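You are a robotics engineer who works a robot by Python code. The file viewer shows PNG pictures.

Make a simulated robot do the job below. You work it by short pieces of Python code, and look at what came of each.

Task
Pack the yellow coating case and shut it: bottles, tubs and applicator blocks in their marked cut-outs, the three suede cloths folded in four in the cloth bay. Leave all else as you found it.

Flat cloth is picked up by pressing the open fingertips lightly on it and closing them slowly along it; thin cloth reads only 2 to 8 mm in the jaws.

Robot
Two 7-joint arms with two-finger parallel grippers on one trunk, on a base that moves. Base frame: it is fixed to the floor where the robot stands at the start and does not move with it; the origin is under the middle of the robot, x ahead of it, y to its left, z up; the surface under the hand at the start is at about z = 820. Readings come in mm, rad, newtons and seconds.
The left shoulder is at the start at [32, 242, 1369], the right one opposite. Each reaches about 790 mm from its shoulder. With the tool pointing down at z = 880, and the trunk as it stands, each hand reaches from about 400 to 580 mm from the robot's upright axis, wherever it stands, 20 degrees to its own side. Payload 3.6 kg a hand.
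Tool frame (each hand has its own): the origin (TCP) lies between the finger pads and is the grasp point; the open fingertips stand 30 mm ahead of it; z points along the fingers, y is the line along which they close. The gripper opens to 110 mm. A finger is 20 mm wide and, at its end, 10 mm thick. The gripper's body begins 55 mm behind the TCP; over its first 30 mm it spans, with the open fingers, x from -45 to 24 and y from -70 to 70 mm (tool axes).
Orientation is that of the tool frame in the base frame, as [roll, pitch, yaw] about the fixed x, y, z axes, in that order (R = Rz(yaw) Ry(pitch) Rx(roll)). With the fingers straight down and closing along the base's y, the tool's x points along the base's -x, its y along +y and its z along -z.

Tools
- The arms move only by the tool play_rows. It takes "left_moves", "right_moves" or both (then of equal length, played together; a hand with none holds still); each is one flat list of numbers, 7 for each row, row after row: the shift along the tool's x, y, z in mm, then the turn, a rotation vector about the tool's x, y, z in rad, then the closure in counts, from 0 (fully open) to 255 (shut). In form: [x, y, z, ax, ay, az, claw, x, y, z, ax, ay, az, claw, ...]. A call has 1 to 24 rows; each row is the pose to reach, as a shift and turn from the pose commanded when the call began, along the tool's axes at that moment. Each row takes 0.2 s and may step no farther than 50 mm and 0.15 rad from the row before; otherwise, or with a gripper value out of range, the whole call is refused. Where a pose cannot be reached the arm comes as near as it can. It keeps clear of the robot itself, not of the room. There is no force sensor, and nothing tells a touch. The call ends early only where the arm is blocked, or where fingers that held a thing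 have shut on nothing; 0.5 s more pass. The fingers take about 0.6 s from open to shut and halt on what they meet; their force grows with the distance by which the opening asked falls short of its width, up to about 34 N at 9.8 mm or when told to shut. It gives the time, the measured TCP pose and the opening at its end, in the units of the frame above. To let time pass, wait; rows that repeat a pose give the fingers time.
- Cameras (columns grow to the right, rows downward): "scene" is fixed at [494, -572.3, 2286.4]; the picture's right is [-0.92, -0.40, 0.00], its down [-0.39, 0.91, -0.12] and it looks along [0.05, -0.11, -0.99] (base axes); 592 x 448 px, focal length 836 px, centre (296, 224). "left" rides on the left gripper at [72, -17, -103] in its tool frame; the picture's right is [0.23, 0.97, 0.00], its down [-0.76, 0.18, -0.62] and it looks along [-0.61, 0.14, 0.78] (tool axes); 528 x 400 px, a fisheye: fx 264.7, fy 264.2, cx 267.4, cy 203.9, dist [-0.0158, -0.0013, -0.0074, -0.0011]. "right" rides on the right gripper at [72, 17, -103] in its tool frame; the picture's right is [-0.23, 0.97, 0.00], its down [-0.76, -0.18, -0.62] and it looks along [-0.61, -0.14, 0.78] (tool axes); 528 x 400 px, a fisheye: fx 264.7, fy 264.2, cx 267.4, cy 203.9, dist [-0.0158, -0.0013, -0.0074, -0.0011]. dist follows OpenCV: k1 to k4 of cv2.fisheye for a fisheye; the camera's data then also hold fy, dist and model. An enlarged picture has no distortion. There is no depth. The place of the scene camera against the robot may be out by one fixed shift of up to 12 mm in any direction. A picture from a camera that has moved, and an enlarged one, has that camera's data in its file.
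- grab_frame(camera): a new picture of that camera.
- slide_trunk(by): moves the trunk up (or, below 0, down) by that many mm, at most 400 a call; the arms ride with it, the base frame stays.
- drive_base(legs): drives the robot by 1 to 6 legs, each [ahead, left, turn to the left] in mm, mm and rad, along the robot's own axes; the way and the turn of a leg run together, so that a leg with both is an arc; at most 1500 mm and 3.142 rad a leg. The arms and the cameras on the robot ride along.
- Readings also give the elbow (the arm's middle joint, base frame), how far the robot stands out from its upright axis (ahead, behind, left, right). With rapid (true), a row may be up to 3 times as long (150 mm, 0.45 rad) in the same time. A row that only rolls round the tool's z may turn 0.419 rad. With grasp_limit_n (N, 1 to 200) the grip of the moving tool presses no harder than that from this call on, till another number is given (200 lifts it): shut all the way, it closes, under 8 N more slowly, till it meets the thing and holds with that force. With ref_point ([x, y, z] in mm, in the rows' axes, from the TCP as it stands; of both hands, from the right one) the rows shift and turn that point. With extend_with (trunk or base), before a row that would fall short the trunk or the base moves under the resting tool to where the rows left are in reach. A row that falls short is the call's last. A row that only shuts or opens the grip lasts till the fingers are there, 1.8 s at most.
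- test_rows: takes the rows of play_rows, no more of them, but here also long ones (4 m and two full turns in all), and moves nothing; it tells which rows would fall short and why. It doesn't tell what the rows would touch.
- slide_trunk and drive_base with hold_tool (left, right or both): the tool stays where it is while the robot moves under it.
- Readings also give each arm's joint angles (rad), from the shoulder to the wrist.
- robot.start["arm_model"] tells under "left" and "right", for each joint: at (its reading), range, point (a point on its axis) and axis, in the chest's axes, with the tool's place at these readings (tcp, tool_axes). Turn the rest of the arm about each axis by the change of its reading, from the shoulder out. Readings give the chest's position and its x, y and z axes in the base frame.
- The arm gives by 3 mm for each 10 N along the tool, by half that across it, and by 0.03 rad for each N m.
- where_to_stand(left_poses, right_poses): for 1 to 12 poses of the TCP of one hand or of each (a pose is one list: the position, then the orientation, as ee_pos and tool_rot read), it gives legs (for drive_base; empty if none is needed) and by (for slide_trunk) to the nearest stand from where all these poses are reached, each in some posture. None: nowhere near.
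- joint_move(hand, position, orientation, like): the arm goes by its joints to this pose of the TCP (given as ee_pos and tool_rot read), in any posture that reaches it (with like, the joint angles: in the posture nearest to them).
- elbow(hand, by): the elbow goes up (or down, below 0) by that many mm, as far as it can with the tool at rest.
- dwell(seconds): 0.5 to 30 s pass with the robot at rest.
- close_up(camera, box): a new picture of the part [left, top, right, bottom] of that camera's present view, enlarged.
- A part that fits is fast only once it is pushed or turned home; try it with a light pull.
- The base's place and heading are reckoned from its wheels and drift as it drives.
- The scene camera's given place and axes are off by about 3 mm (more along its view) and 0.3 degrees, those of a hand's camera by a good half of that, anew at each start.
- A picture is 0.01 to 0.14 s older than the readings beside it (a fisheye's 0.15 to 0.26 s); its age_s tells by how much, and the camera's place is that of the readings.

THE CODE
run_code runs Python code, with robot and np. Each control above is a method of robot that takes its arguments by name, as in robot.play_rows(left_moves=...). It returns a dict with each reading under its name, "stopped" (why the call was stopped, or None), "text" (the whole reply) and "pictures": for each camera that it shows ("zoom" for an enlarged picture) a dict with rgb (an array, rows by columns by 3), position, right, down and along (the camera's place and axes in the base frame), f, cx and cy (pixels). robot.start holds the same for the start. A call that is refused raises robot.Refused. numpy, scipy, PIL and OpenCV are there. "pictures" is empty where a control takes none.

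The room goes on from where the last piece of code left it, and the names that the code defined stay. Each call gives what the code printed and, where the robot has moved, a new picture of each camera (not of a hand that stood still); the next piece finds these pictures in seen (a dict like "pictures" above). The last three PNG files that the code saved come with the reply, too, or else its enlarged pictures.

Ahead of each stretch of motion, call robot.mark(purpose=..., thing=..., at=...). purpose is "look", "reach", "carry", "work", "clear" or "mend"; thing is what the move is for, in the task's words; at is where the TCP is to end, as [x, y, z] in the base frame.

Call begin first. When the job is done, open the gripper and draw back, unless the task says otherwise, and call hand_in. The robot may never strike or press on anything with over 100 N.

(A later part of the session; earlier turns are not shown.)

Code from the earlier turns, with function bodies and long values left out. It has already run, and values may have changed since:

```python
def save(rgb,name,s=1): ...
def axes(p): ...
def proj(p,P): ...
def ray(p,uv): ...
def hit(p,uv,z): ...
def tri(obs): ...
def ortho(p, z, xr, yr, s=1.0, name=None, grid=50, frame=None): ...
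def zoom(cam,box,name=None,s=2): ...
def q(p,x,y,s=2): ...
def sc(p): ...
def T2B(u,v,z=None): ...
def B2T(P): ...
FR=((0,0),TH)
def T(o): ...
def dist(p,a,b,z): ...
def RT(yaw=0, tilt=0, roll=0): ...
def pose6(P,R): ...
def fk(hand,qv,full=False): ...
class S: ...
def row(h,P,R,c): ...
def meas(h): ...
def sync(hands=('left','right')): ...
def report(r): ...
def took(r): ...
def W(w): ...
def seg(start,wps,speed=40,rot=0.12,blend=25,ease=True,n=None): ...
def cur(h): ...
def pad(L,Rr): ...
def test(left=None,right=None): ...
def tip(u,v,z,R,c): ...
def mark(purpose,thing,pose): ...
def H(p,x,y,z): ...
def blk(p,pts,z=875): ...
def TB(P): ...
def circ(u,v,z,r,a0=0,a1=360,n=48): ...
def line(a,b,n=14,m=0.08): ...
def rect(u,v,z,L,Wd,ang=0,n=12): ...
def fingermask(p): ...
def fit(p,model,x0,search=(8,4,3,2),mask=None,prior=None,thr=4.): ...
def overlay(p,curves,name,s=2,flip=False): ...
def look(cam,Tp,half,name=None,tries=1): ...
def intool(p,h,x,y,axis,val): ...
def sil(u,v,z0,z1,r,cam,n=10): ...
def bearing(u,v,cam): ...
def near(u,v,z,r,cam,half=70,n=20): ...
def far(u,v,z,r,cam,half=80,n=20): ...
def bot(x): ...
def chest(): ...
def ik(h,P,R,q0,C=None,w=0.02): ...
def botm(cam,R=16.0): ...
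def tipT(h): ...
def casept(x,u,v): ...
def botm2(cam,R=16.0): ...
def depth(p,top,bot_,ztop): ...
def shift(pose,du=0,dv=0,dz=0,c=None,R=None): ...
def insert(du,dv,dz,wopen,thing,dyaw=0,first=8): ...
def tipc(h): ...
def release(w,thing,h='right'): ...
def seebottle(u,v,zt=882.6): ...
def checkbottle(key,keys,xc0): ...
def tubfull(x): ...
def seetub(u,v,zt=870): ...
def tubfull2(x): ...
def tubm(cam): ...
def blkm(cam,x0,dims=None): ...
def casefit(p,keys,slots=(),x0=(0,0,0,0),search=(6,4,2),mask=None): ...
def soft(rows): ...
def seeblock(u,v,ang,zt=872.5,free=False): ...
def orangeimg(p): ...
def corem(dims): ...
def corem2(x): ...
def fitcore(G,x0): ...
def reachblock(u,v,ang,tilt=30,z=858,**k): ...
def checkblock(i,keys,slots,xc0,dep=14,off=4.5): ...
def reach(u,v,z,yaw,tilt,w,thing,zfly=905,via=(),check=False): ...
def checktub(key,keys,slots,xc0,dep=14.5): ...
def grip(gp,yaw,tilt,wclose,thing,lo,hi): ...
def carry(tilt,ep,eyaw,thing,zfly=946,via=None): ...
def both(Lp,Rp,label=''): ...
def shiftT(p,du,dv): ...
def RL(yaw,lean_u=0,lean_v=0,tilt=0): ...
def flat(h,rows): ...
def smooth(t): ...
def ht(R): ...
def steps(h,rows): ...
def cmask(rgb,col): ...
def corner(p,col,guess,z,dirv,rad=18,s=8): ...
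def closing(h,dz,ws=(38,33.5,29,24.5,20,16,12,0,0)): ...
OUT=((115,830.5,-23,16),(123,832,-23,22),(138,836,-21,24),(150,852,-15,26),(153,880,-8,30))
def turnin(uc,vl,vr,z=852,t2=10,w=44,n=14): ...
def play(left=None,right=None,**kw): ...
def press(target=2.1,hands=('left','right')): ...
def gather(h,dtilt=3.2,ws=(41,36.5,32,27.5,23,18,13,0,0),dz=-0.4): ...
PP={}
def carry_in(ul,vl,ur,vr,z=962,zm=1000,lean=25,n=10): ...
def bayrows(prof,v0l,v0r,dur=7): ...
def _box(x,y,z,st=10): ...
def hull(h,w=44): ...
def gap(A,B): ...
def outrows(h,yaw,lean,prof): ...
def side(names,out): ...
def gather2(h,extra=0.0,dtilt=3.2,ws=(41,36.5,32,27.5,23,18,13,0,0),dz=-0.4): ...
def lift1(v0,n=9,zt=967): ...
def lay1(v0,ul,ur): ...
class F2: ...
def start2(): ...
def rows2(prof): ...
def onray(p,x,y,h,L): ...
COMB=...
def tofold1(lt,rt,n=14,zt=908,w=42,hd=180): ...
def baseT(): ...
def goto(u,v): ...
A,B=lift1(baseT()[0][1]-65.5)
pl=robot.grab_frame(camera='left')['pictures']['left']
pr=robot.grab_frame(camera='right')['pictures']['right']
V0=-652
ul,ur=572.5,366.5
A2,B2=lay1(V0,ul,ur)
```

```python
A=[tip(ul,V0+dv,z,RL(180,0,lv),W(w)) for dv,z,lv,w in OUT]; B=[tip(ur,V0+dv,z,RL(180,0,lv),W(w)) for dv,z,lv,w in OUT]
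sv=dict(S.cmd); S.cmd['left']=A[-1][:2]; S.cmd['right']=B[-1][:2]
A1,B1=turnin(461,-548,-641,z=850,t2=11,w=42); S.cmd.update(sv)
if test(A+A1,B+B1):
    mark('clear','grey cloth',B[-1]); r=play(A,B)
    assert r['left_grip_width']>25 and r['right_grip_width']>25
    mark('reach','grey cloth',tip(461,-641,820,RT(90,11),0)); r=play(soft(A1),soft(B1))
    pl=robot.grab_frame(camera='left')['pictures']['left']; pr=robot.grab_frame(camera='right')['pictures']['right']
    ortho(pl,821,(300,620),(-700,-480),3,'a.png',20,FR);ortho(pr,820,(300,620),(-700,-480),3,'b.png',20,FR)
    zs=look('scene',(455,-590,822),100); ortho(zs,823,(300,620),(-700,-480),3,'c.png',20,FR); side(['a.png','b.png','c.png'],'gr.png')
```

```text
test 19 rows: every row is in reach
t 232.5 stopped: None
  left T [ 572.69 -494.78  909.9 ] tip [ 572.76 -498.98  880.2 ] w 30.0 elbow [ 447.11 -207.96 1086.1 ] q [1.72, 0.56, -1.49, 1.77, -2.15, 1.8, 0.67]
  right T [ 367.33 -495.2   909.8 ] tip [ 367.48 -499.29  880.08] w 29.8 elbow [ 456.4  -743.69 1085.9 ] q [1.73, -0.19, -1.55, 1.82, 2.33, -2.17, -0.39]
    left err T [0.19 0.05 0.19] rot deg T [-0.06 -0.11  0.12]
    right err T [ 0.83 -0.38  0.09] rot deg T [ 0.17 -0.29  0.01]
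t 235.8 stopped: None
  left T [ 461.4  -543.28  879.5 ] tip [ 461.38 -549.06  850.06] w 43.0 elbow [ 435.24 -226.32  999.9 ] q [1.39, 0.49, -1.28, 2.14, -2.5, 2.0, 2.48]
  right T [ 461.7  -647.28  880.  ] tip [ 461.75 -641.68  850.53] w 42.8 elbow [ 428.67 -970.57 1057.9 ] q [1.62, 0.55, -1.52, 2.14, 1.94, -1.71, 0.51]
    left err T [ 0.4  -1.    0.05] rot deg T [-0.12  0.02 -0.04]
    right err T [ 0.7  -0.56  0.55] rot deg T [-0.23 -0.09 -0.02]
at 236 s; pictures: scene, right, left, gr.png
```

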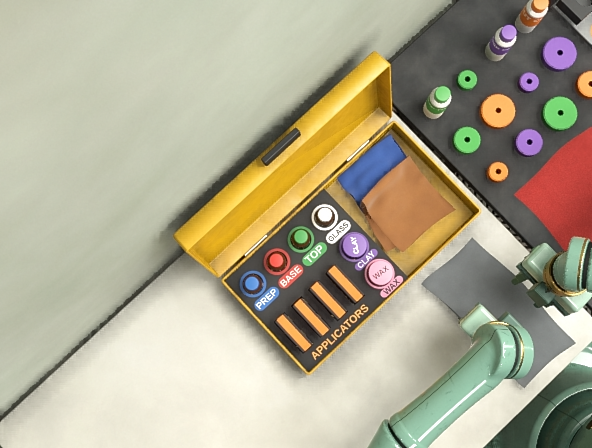

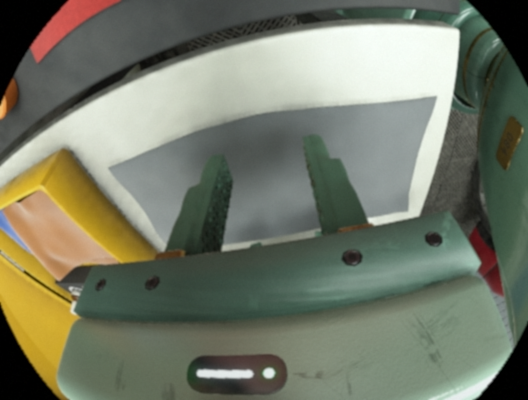

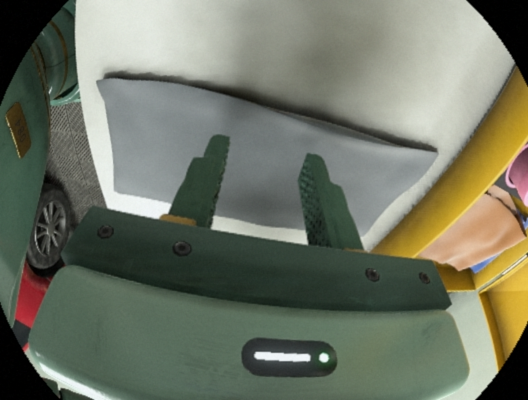

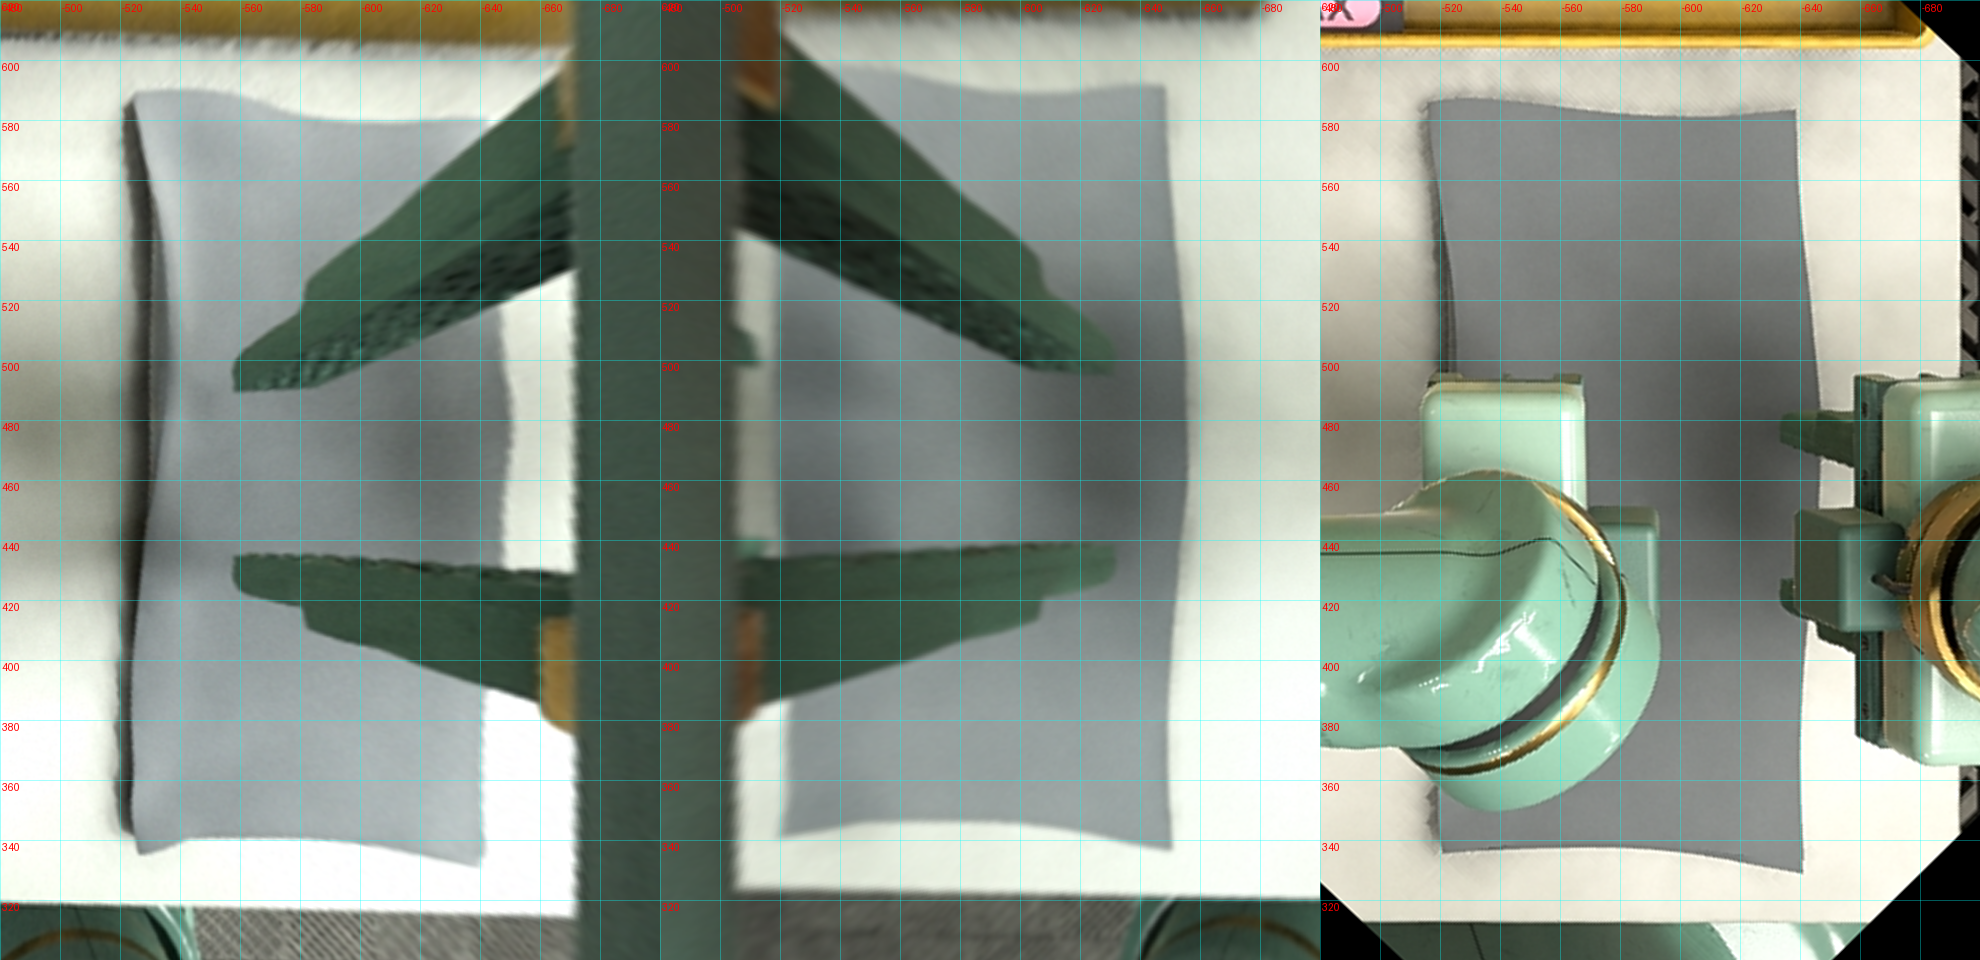

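```python
A=[tip(459.5,-547.5,z,RT(270,11),W(42)) for z in (840,828,821.5,819.0)]
B=[tip(461.8,-639.5,z,RT(90,11),W(42)) for z in (840,828,821,817.5)]
r=play(A,B)
```

```text
t 237.1 stopped: None
  left T [ 459.83 -542.43  850.9 ] tip [ 459.7  -548.21  821.46] w 40.0 elbow [ 427.57 -223.22  984.1 ] q [1.33, 0.5, -1.32, 2.12, -2.54, 1.95, 2.48]
  right T [ 461.9 -646.   849.5] tip [ 461.99 -640.33  820.04] w 40.0 elbow [ 424.63 -969.05 1036.8 ] q [1.54, 0.54, -1.54, 2.11, 1.84, -1.68, 0.48]
    left err T [ 0.33 -0.66  2.45] rot deg T [-0.12  0.2  -0.25]
    right err T [ 0.1  -0.77  2.55] rot deg T [-0.11 -0.2   0.13]
at 237 s; pictures: scene, right, left
```

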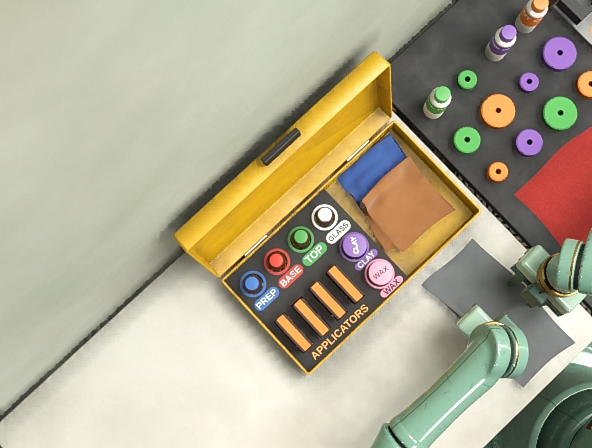

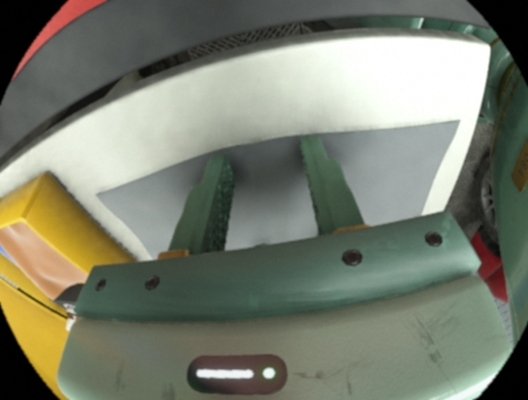

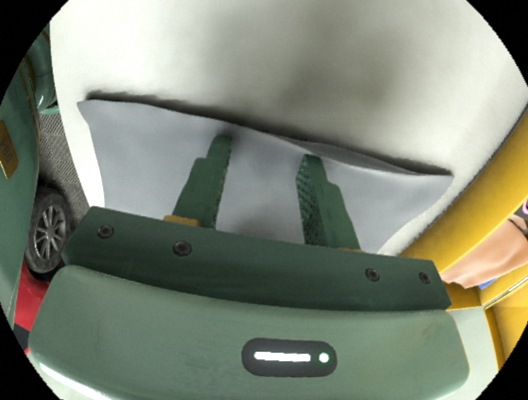

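```python
ws2=(40,36.5,33,29,24.5,20,14,0,0)
r=play(gather2('left',0.0,ws=ws2),gather2('right',0.0,ws=ws2))
zl=look('left',tipT('left'),110,'zl.png'); zr=look('right',tipT('right'),110,'zr.png'); zs=look('scene',(455,-590,822),100); ortho(zs,823,(300,620),(-700,-480),3,'or.png',20,FR)
```

```text
t 239.1 stopped: None
  left T [ 460.28 -540.71  851.2 ] tip [ 460.33 -548.16  822.14] w 5.5 elbow [ 418.59 -212.84  976.  ] q [1.29, 0.54, -1.28, 2.15, -2.53, 1.9, 2.48]
  right T [ 461.7  -647.28  849.4 ] tip [ 461.87 -639.86  820.33] w 7.5 elbow [ 416.2  -980.02 1028.9 ] q [1.5, 0.58, -1.51, 2.13, 1.81, -1.63, 0.43]
    left err T [ 0.78 -0.69  2.97] rot deg T [-0.18 -0.09  0.04]
    right err T [-0.1  -0.3   2.67] rot deg T [ 0.12 -0.31 -0.08]
at 239 s; pictures: scene, right, left, zl.png, zr.png, or.png
```

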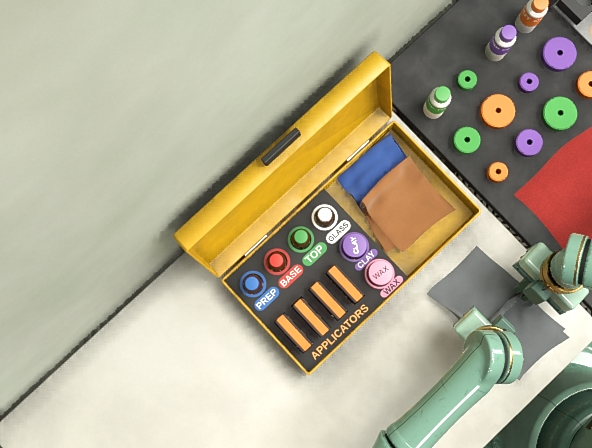

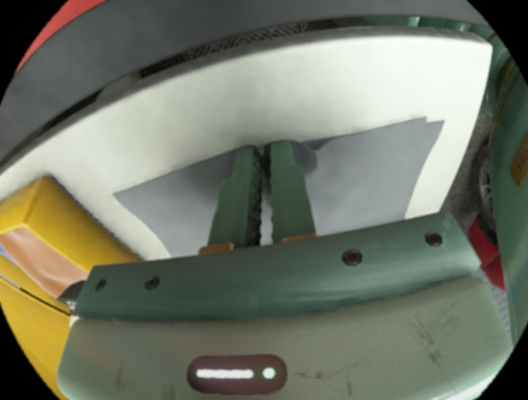

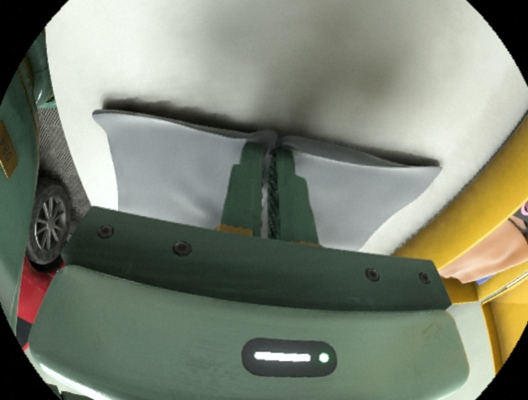

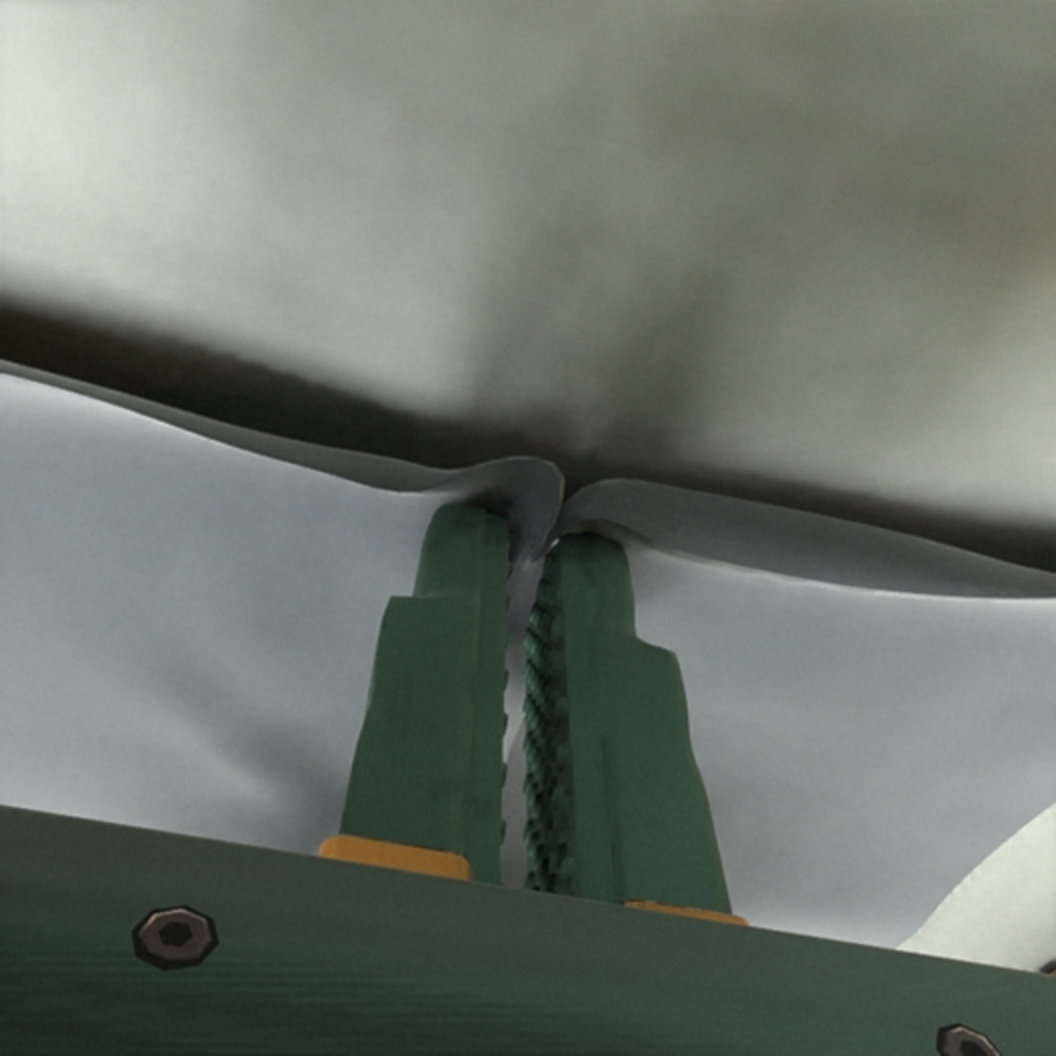

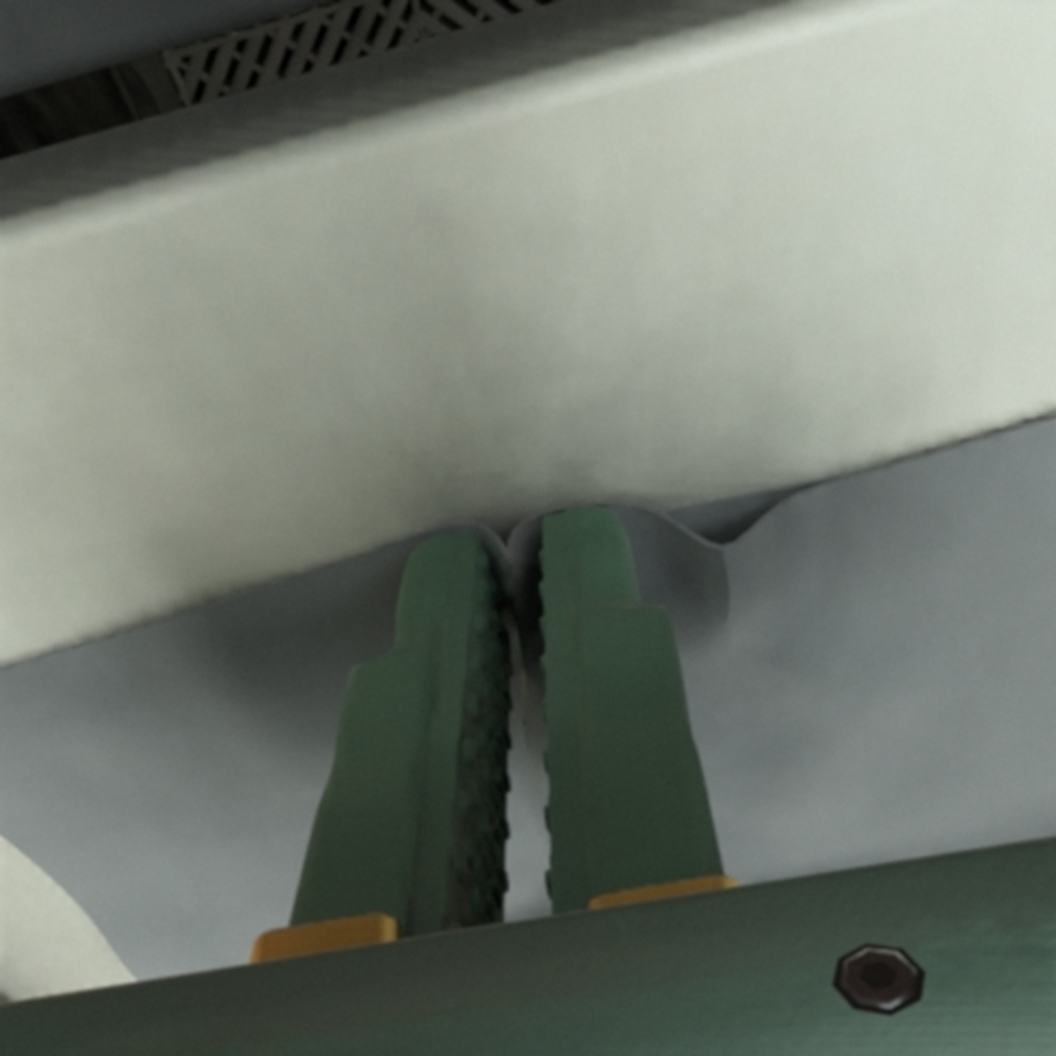

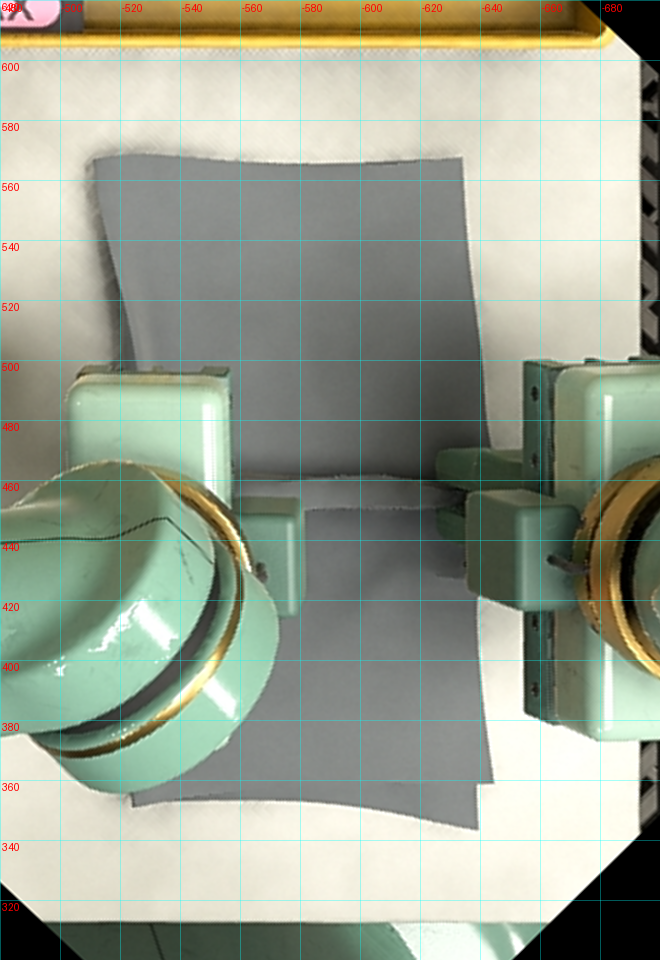

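```python
start2(); print(F2.t); u0=F2.t['left'][0]
UP=[(u0,0,824,0,None),(u0,0,833,0,None),(u0+1,0,852,0,None),(u0+3,-1,880,0,None),(u0+8,-3,910,0,None),(u0+20,-5,937,0,None),(u0+40,-7,952,0,None),(u0+58,-8,955,0,None),(u0+62,-8,955,0,None)]
A,B=rows2(UP+COMB)
if test(A,B):
    A,B=rows2(UP); mark('carry','grey cloth',rows2([(740,-12,862,7,None)])[1][-1]); r=play(A,B)
    zl=zoom('left',[140,0,420,270],'zl.png'); zr=zoom('right',[110,10,400,280],'zr.png')
```

```text
{'left': array([ 459.5 , -547.38,  819.14]), 'right': array([ 461.8 , -639.62,  817.64])}
test 20 rows: every row is in reach
t 241.4 stopped: None
  left T [ 522.55 -548.75  984.3 ] tip [ 522.57 -556.14  955.23] w 5.2 elbow [ 458.39 -238.93 1065.  ] q [1.62, 0.45, -1.15, 1.91, -2.3, 2.1, 2.31]
  right T [ 523.77 -655.62  982.8 ] tip [ 523.73 -648.26  953.72] w 2.8 elbow [ 432.69 -972.31 1115.9 ] q [1.81, 0.55, -1.39, 1.91, 2.27, -1.81, 0.35]
    left err T [ 1.05 -0.73  0.22] rot deg T [-0.07 -0.03  0.03]
    right err T [-0.03 -0.64  0.22] rot deg T [0.01 0.02 0.23]
at 243 s; pictures: scene, right, left, zl.png, zr.png
```

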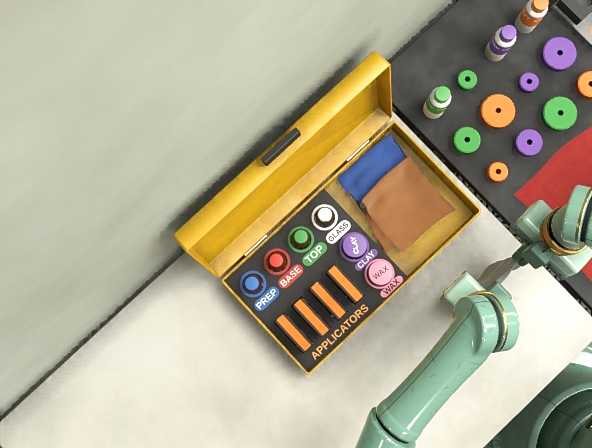

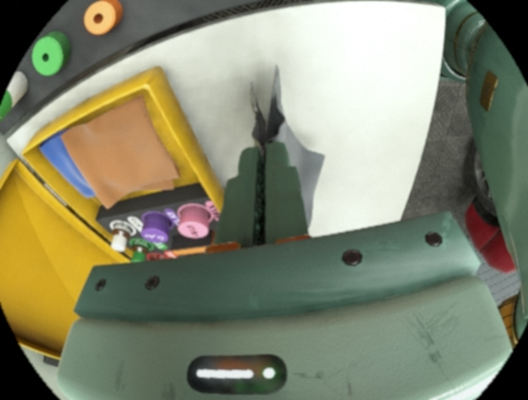

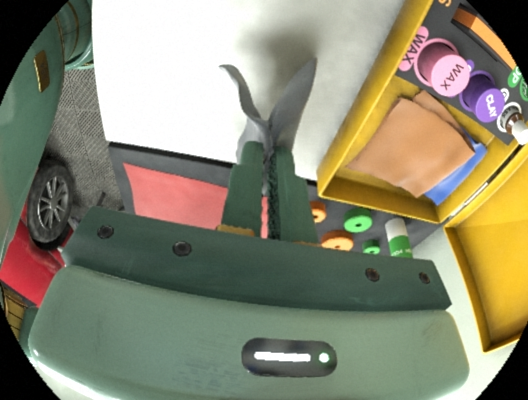

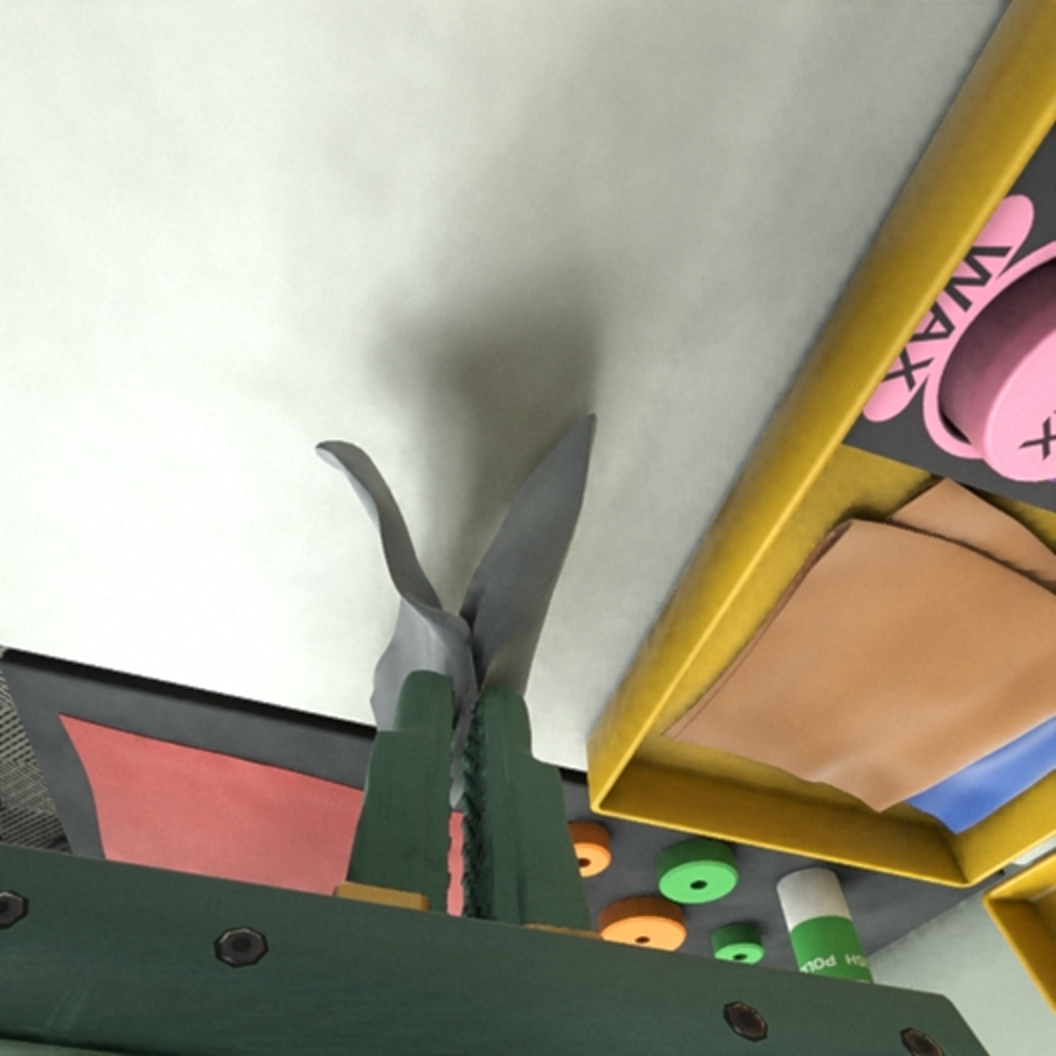

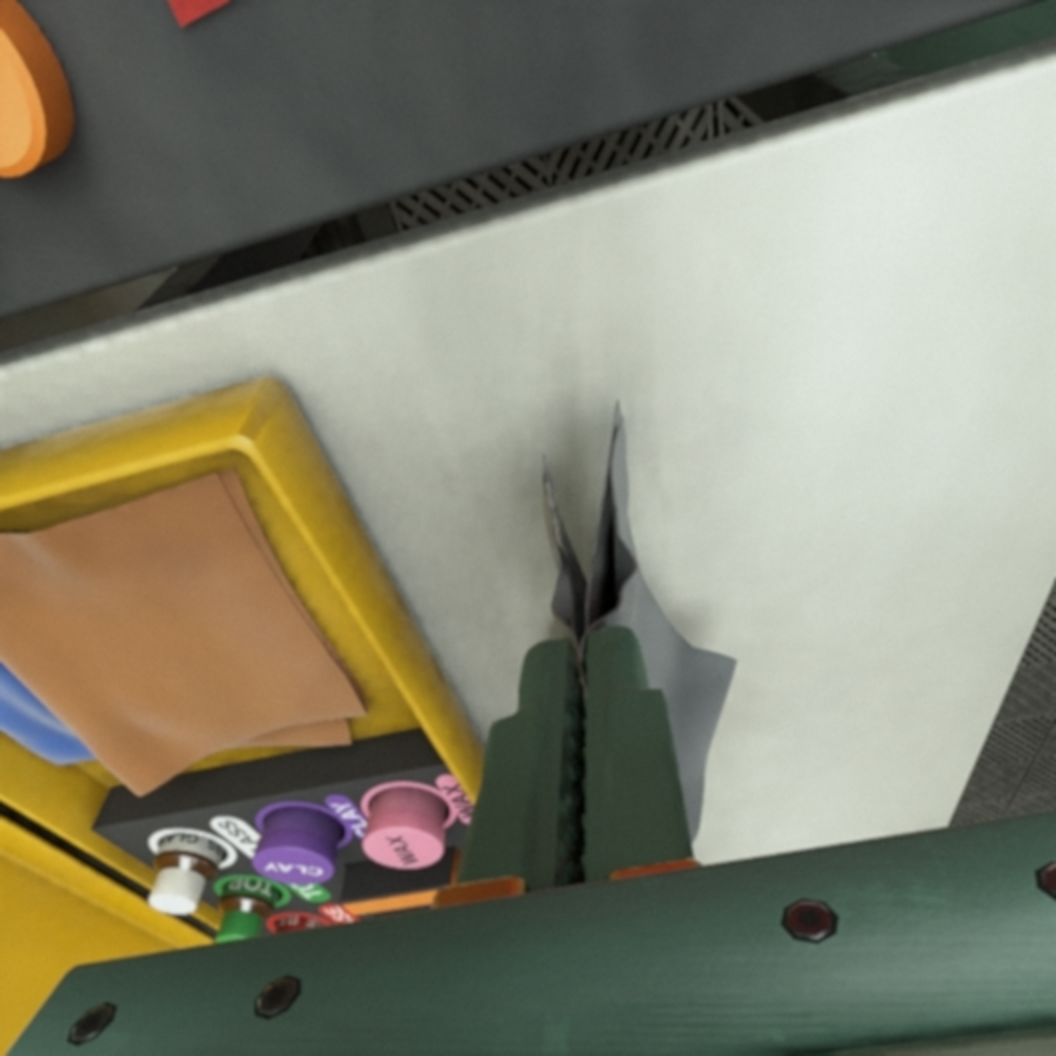

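```python
zs=look('scene',(717,-589,835),62,'zs.png')
for nm,p,xy,h in (('farL',zl,(593,415),'left'),('nearL',zl,(318,448),'left'),('farR',zr,(544,456),'right'),('nearR',zr,(618,400),'right')):
    print(nm,[onray(p,*xy,h,L) for L in (100,112)])
zl2=look('left',(720,-590,840),80,'zl2.png'); zr2=look('right',(720,-590,840),80,'zr2.png')
```

```text
farL [array([ 544.59, -518.33,  865.3 ]), array([ 547.42, -522.94,  851.18])]
nearL [array([ 471.54, -543.37,  870.18]), array([ 469.35, -549.5 ,  856.9 ])]
farR [array([ 532.78, -652.98,  854.24]), array([ 534.23, -647.38,  842.21])]
nearR [array([ 506.48, -664.74,  856.61]), array([ 506.43, -659.35,  843.62])]
at 243 s; pictures: zs.png, zl2.png, zr2.png
```

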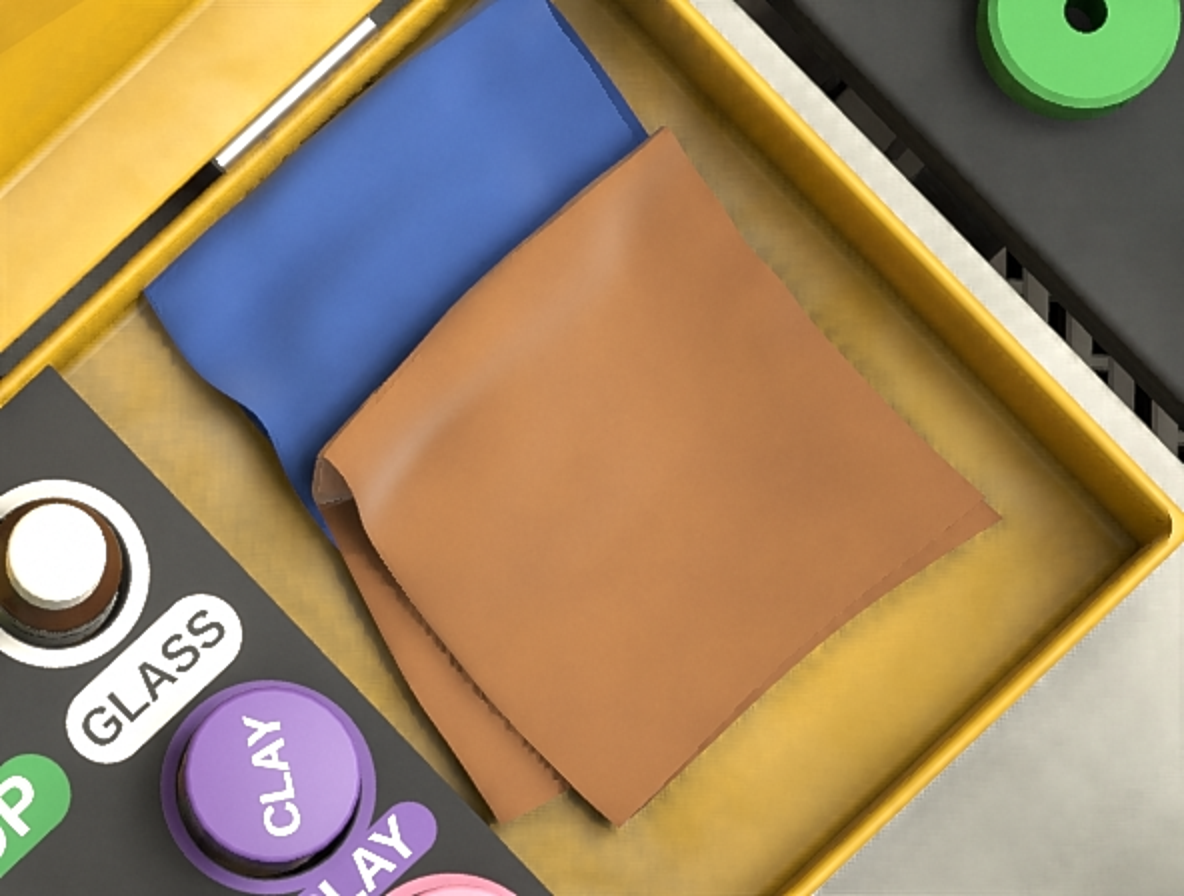

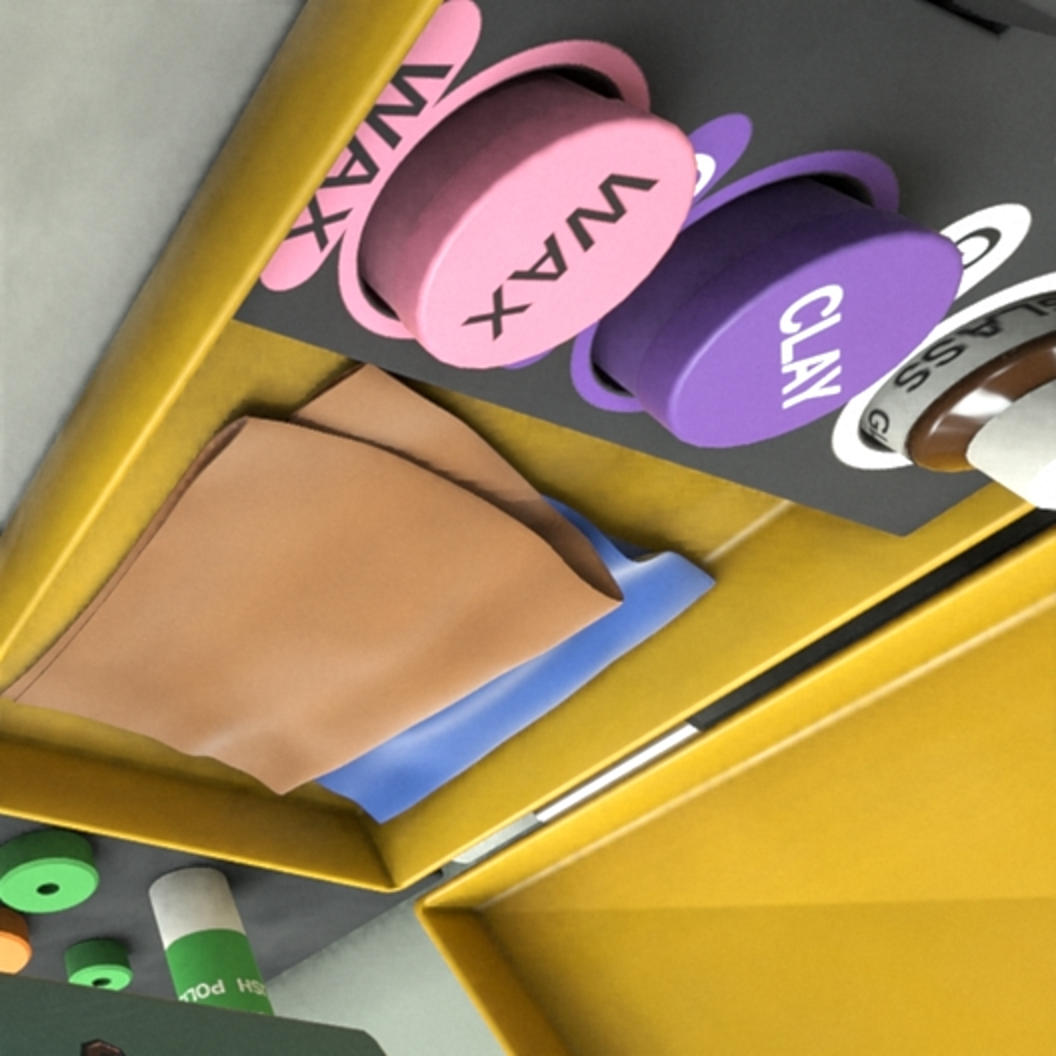

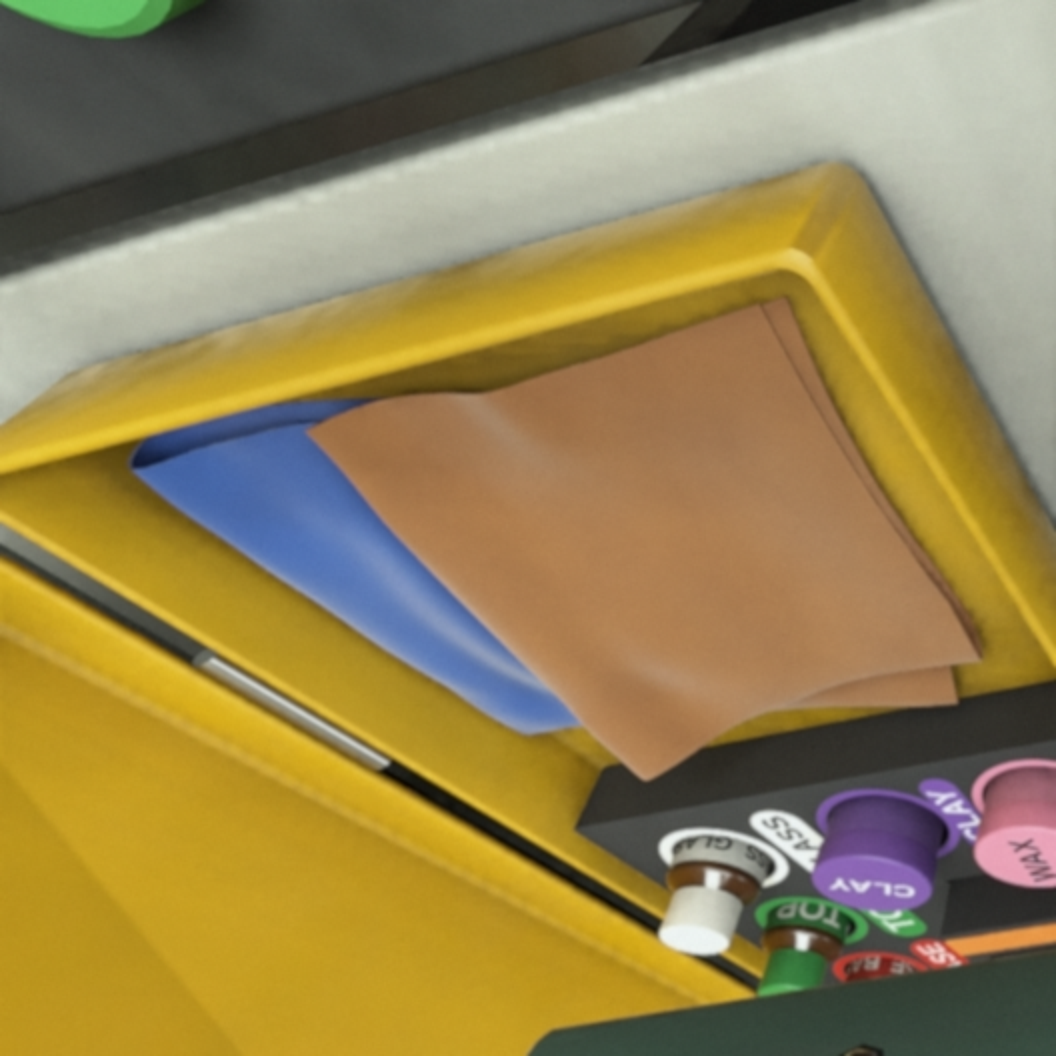

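```python
for nm,l,r_,s in (('or farL',(623,600),(648,780),(326,455)),('or farR',(283,793),(308,430),(663,128)),('or nearL',(246,417),(979,660),(620,826)),('or nearR',(3,697),(785,299),(1001,518)),('or underL',(368,363),(957,704),(500,821)),('bl farL',(715,578),(528,733),(146,293))):
    print(nm,T([q(zl2,*l),q(zs,*s)]),T([q(zr2,*r_),q(zs,*s)]),T([q(zl2,*l),q(zr2,*r_)]))
print('rim corner',T([q(zl2,393,888),q(sc(PP['scene']),788,243)]), T([q(zr2,800,255),q(zs,1183,527)]))
```

```text
or farL (array([ 759.01, -539.37,  867.51]), array([4.5, 4.5])) (array([ 764.81, -540.64,  862.77]), array([6.6, 6.6])) (array([ 766.81, -546.48,  863.43]), array([1.8, 1.8]))
or farR (array([ 761.21, -657.6 ,  842.52]), array([4.1, 4.1])) (array([ 766.88, -661.21,  839.43]), array([7.1, 7.1])) (array([ 768.41, -667.18,  838.79]), array([2.9, 2.9]))
or nearL (array([ 647.02, -531.85,  840.49]), array([3.4, 3.4])) (array([ 653.59, -533.98,  829.63]), array([6.9, 6.9])) (array([ 655.79, -539.44,  830.53]), array([2.8, 2.8]))
or nearR (array([ 637.43, -650.45,  832.82]), array([1.6, 1.6])) (array([ 642.77, -656.59,  822.43]), array([6.6, 6.6])) (array([ 644.96, -661.45,  822.7 ]), array([2.4, 2.4]))
or underL (array([ 667.83, -512.72,  838.1 ]), array([4., 4.])) (array([ 673.83, -513.69,  827.94]), array([6.4, 6.4])) (array([ 675.9 , -519.52,  829.57]), array([1.9, 1.9]))
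bl farL (array([ 819.68, -540.9 ,  833.57]), array([5.1, 5.1])) (array([ 825.54, -542.28,  830.18]), array([7.4, 7.4])) (array([ 828.19, -548.3 ,  830.04]), array([2.3, 2.3]))
rim corner (array([ 821.44, -676.95,  862.9 ]), array([4.9, 4.9])) (array([ 612.69, -677.83,  859.91]), array([6.4, 6.4]))
at 243 s; pictures: none, as the robot has not moved
```

```python
COMB3=[(540,-8,951,0,None),(568,-9,941,0,None),(600,-10,933,0,None),(633,-10,925,0,None),(663,-10,918,0,None),(688,-10,911,1,None),(708,-10,902,2,None),(722,-10,891,3,None),(731,-9,879,4,None),(736,-9,870,5,None),(737,-9,868,5,None)]
A,B=rows2(COMB3)
if test(A,B):
    r=play(A,B)
    zl=zoom('left',[90,0,400,270],'zl.png'); zr=zoom('right',[170,10,470,280],'zr.png'); zs=sc(zoom('scene',[340,120,480,260],'zs.png'))
```

```text
test 11 rows: every row is in reach
t 246.0 stopped: None
  left T [ 735.38 -549.44  896.8 ] tip [ 737.76 -556.84  867.82] w 5.2 elbow [ 475.81 -346.95 1065.  ] q [1.64, 0.1, -1.26, 0.78, -2.28, 1.74, 1.68]
  right T [ 737.61 -655.88  895.6 ] tip [ 740.07 -648.59  866.6 ] w 2.8 elbow [ 465.75 -837.66 1069.1 ] q [1.66, 0.1, -1.29, 0.74, 1.97, -1.72, -0.48]
    left err T [ 0.92 -0.42 -0.17] rot deg T [-0.06  0.25 -0.21]
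    right err T [0.84 0.1  0.13] rot deg T [-0.17  0.07  0.24]
at 246 s; pictures: scene, right, left, zl.png, zr.png, zs.png
```

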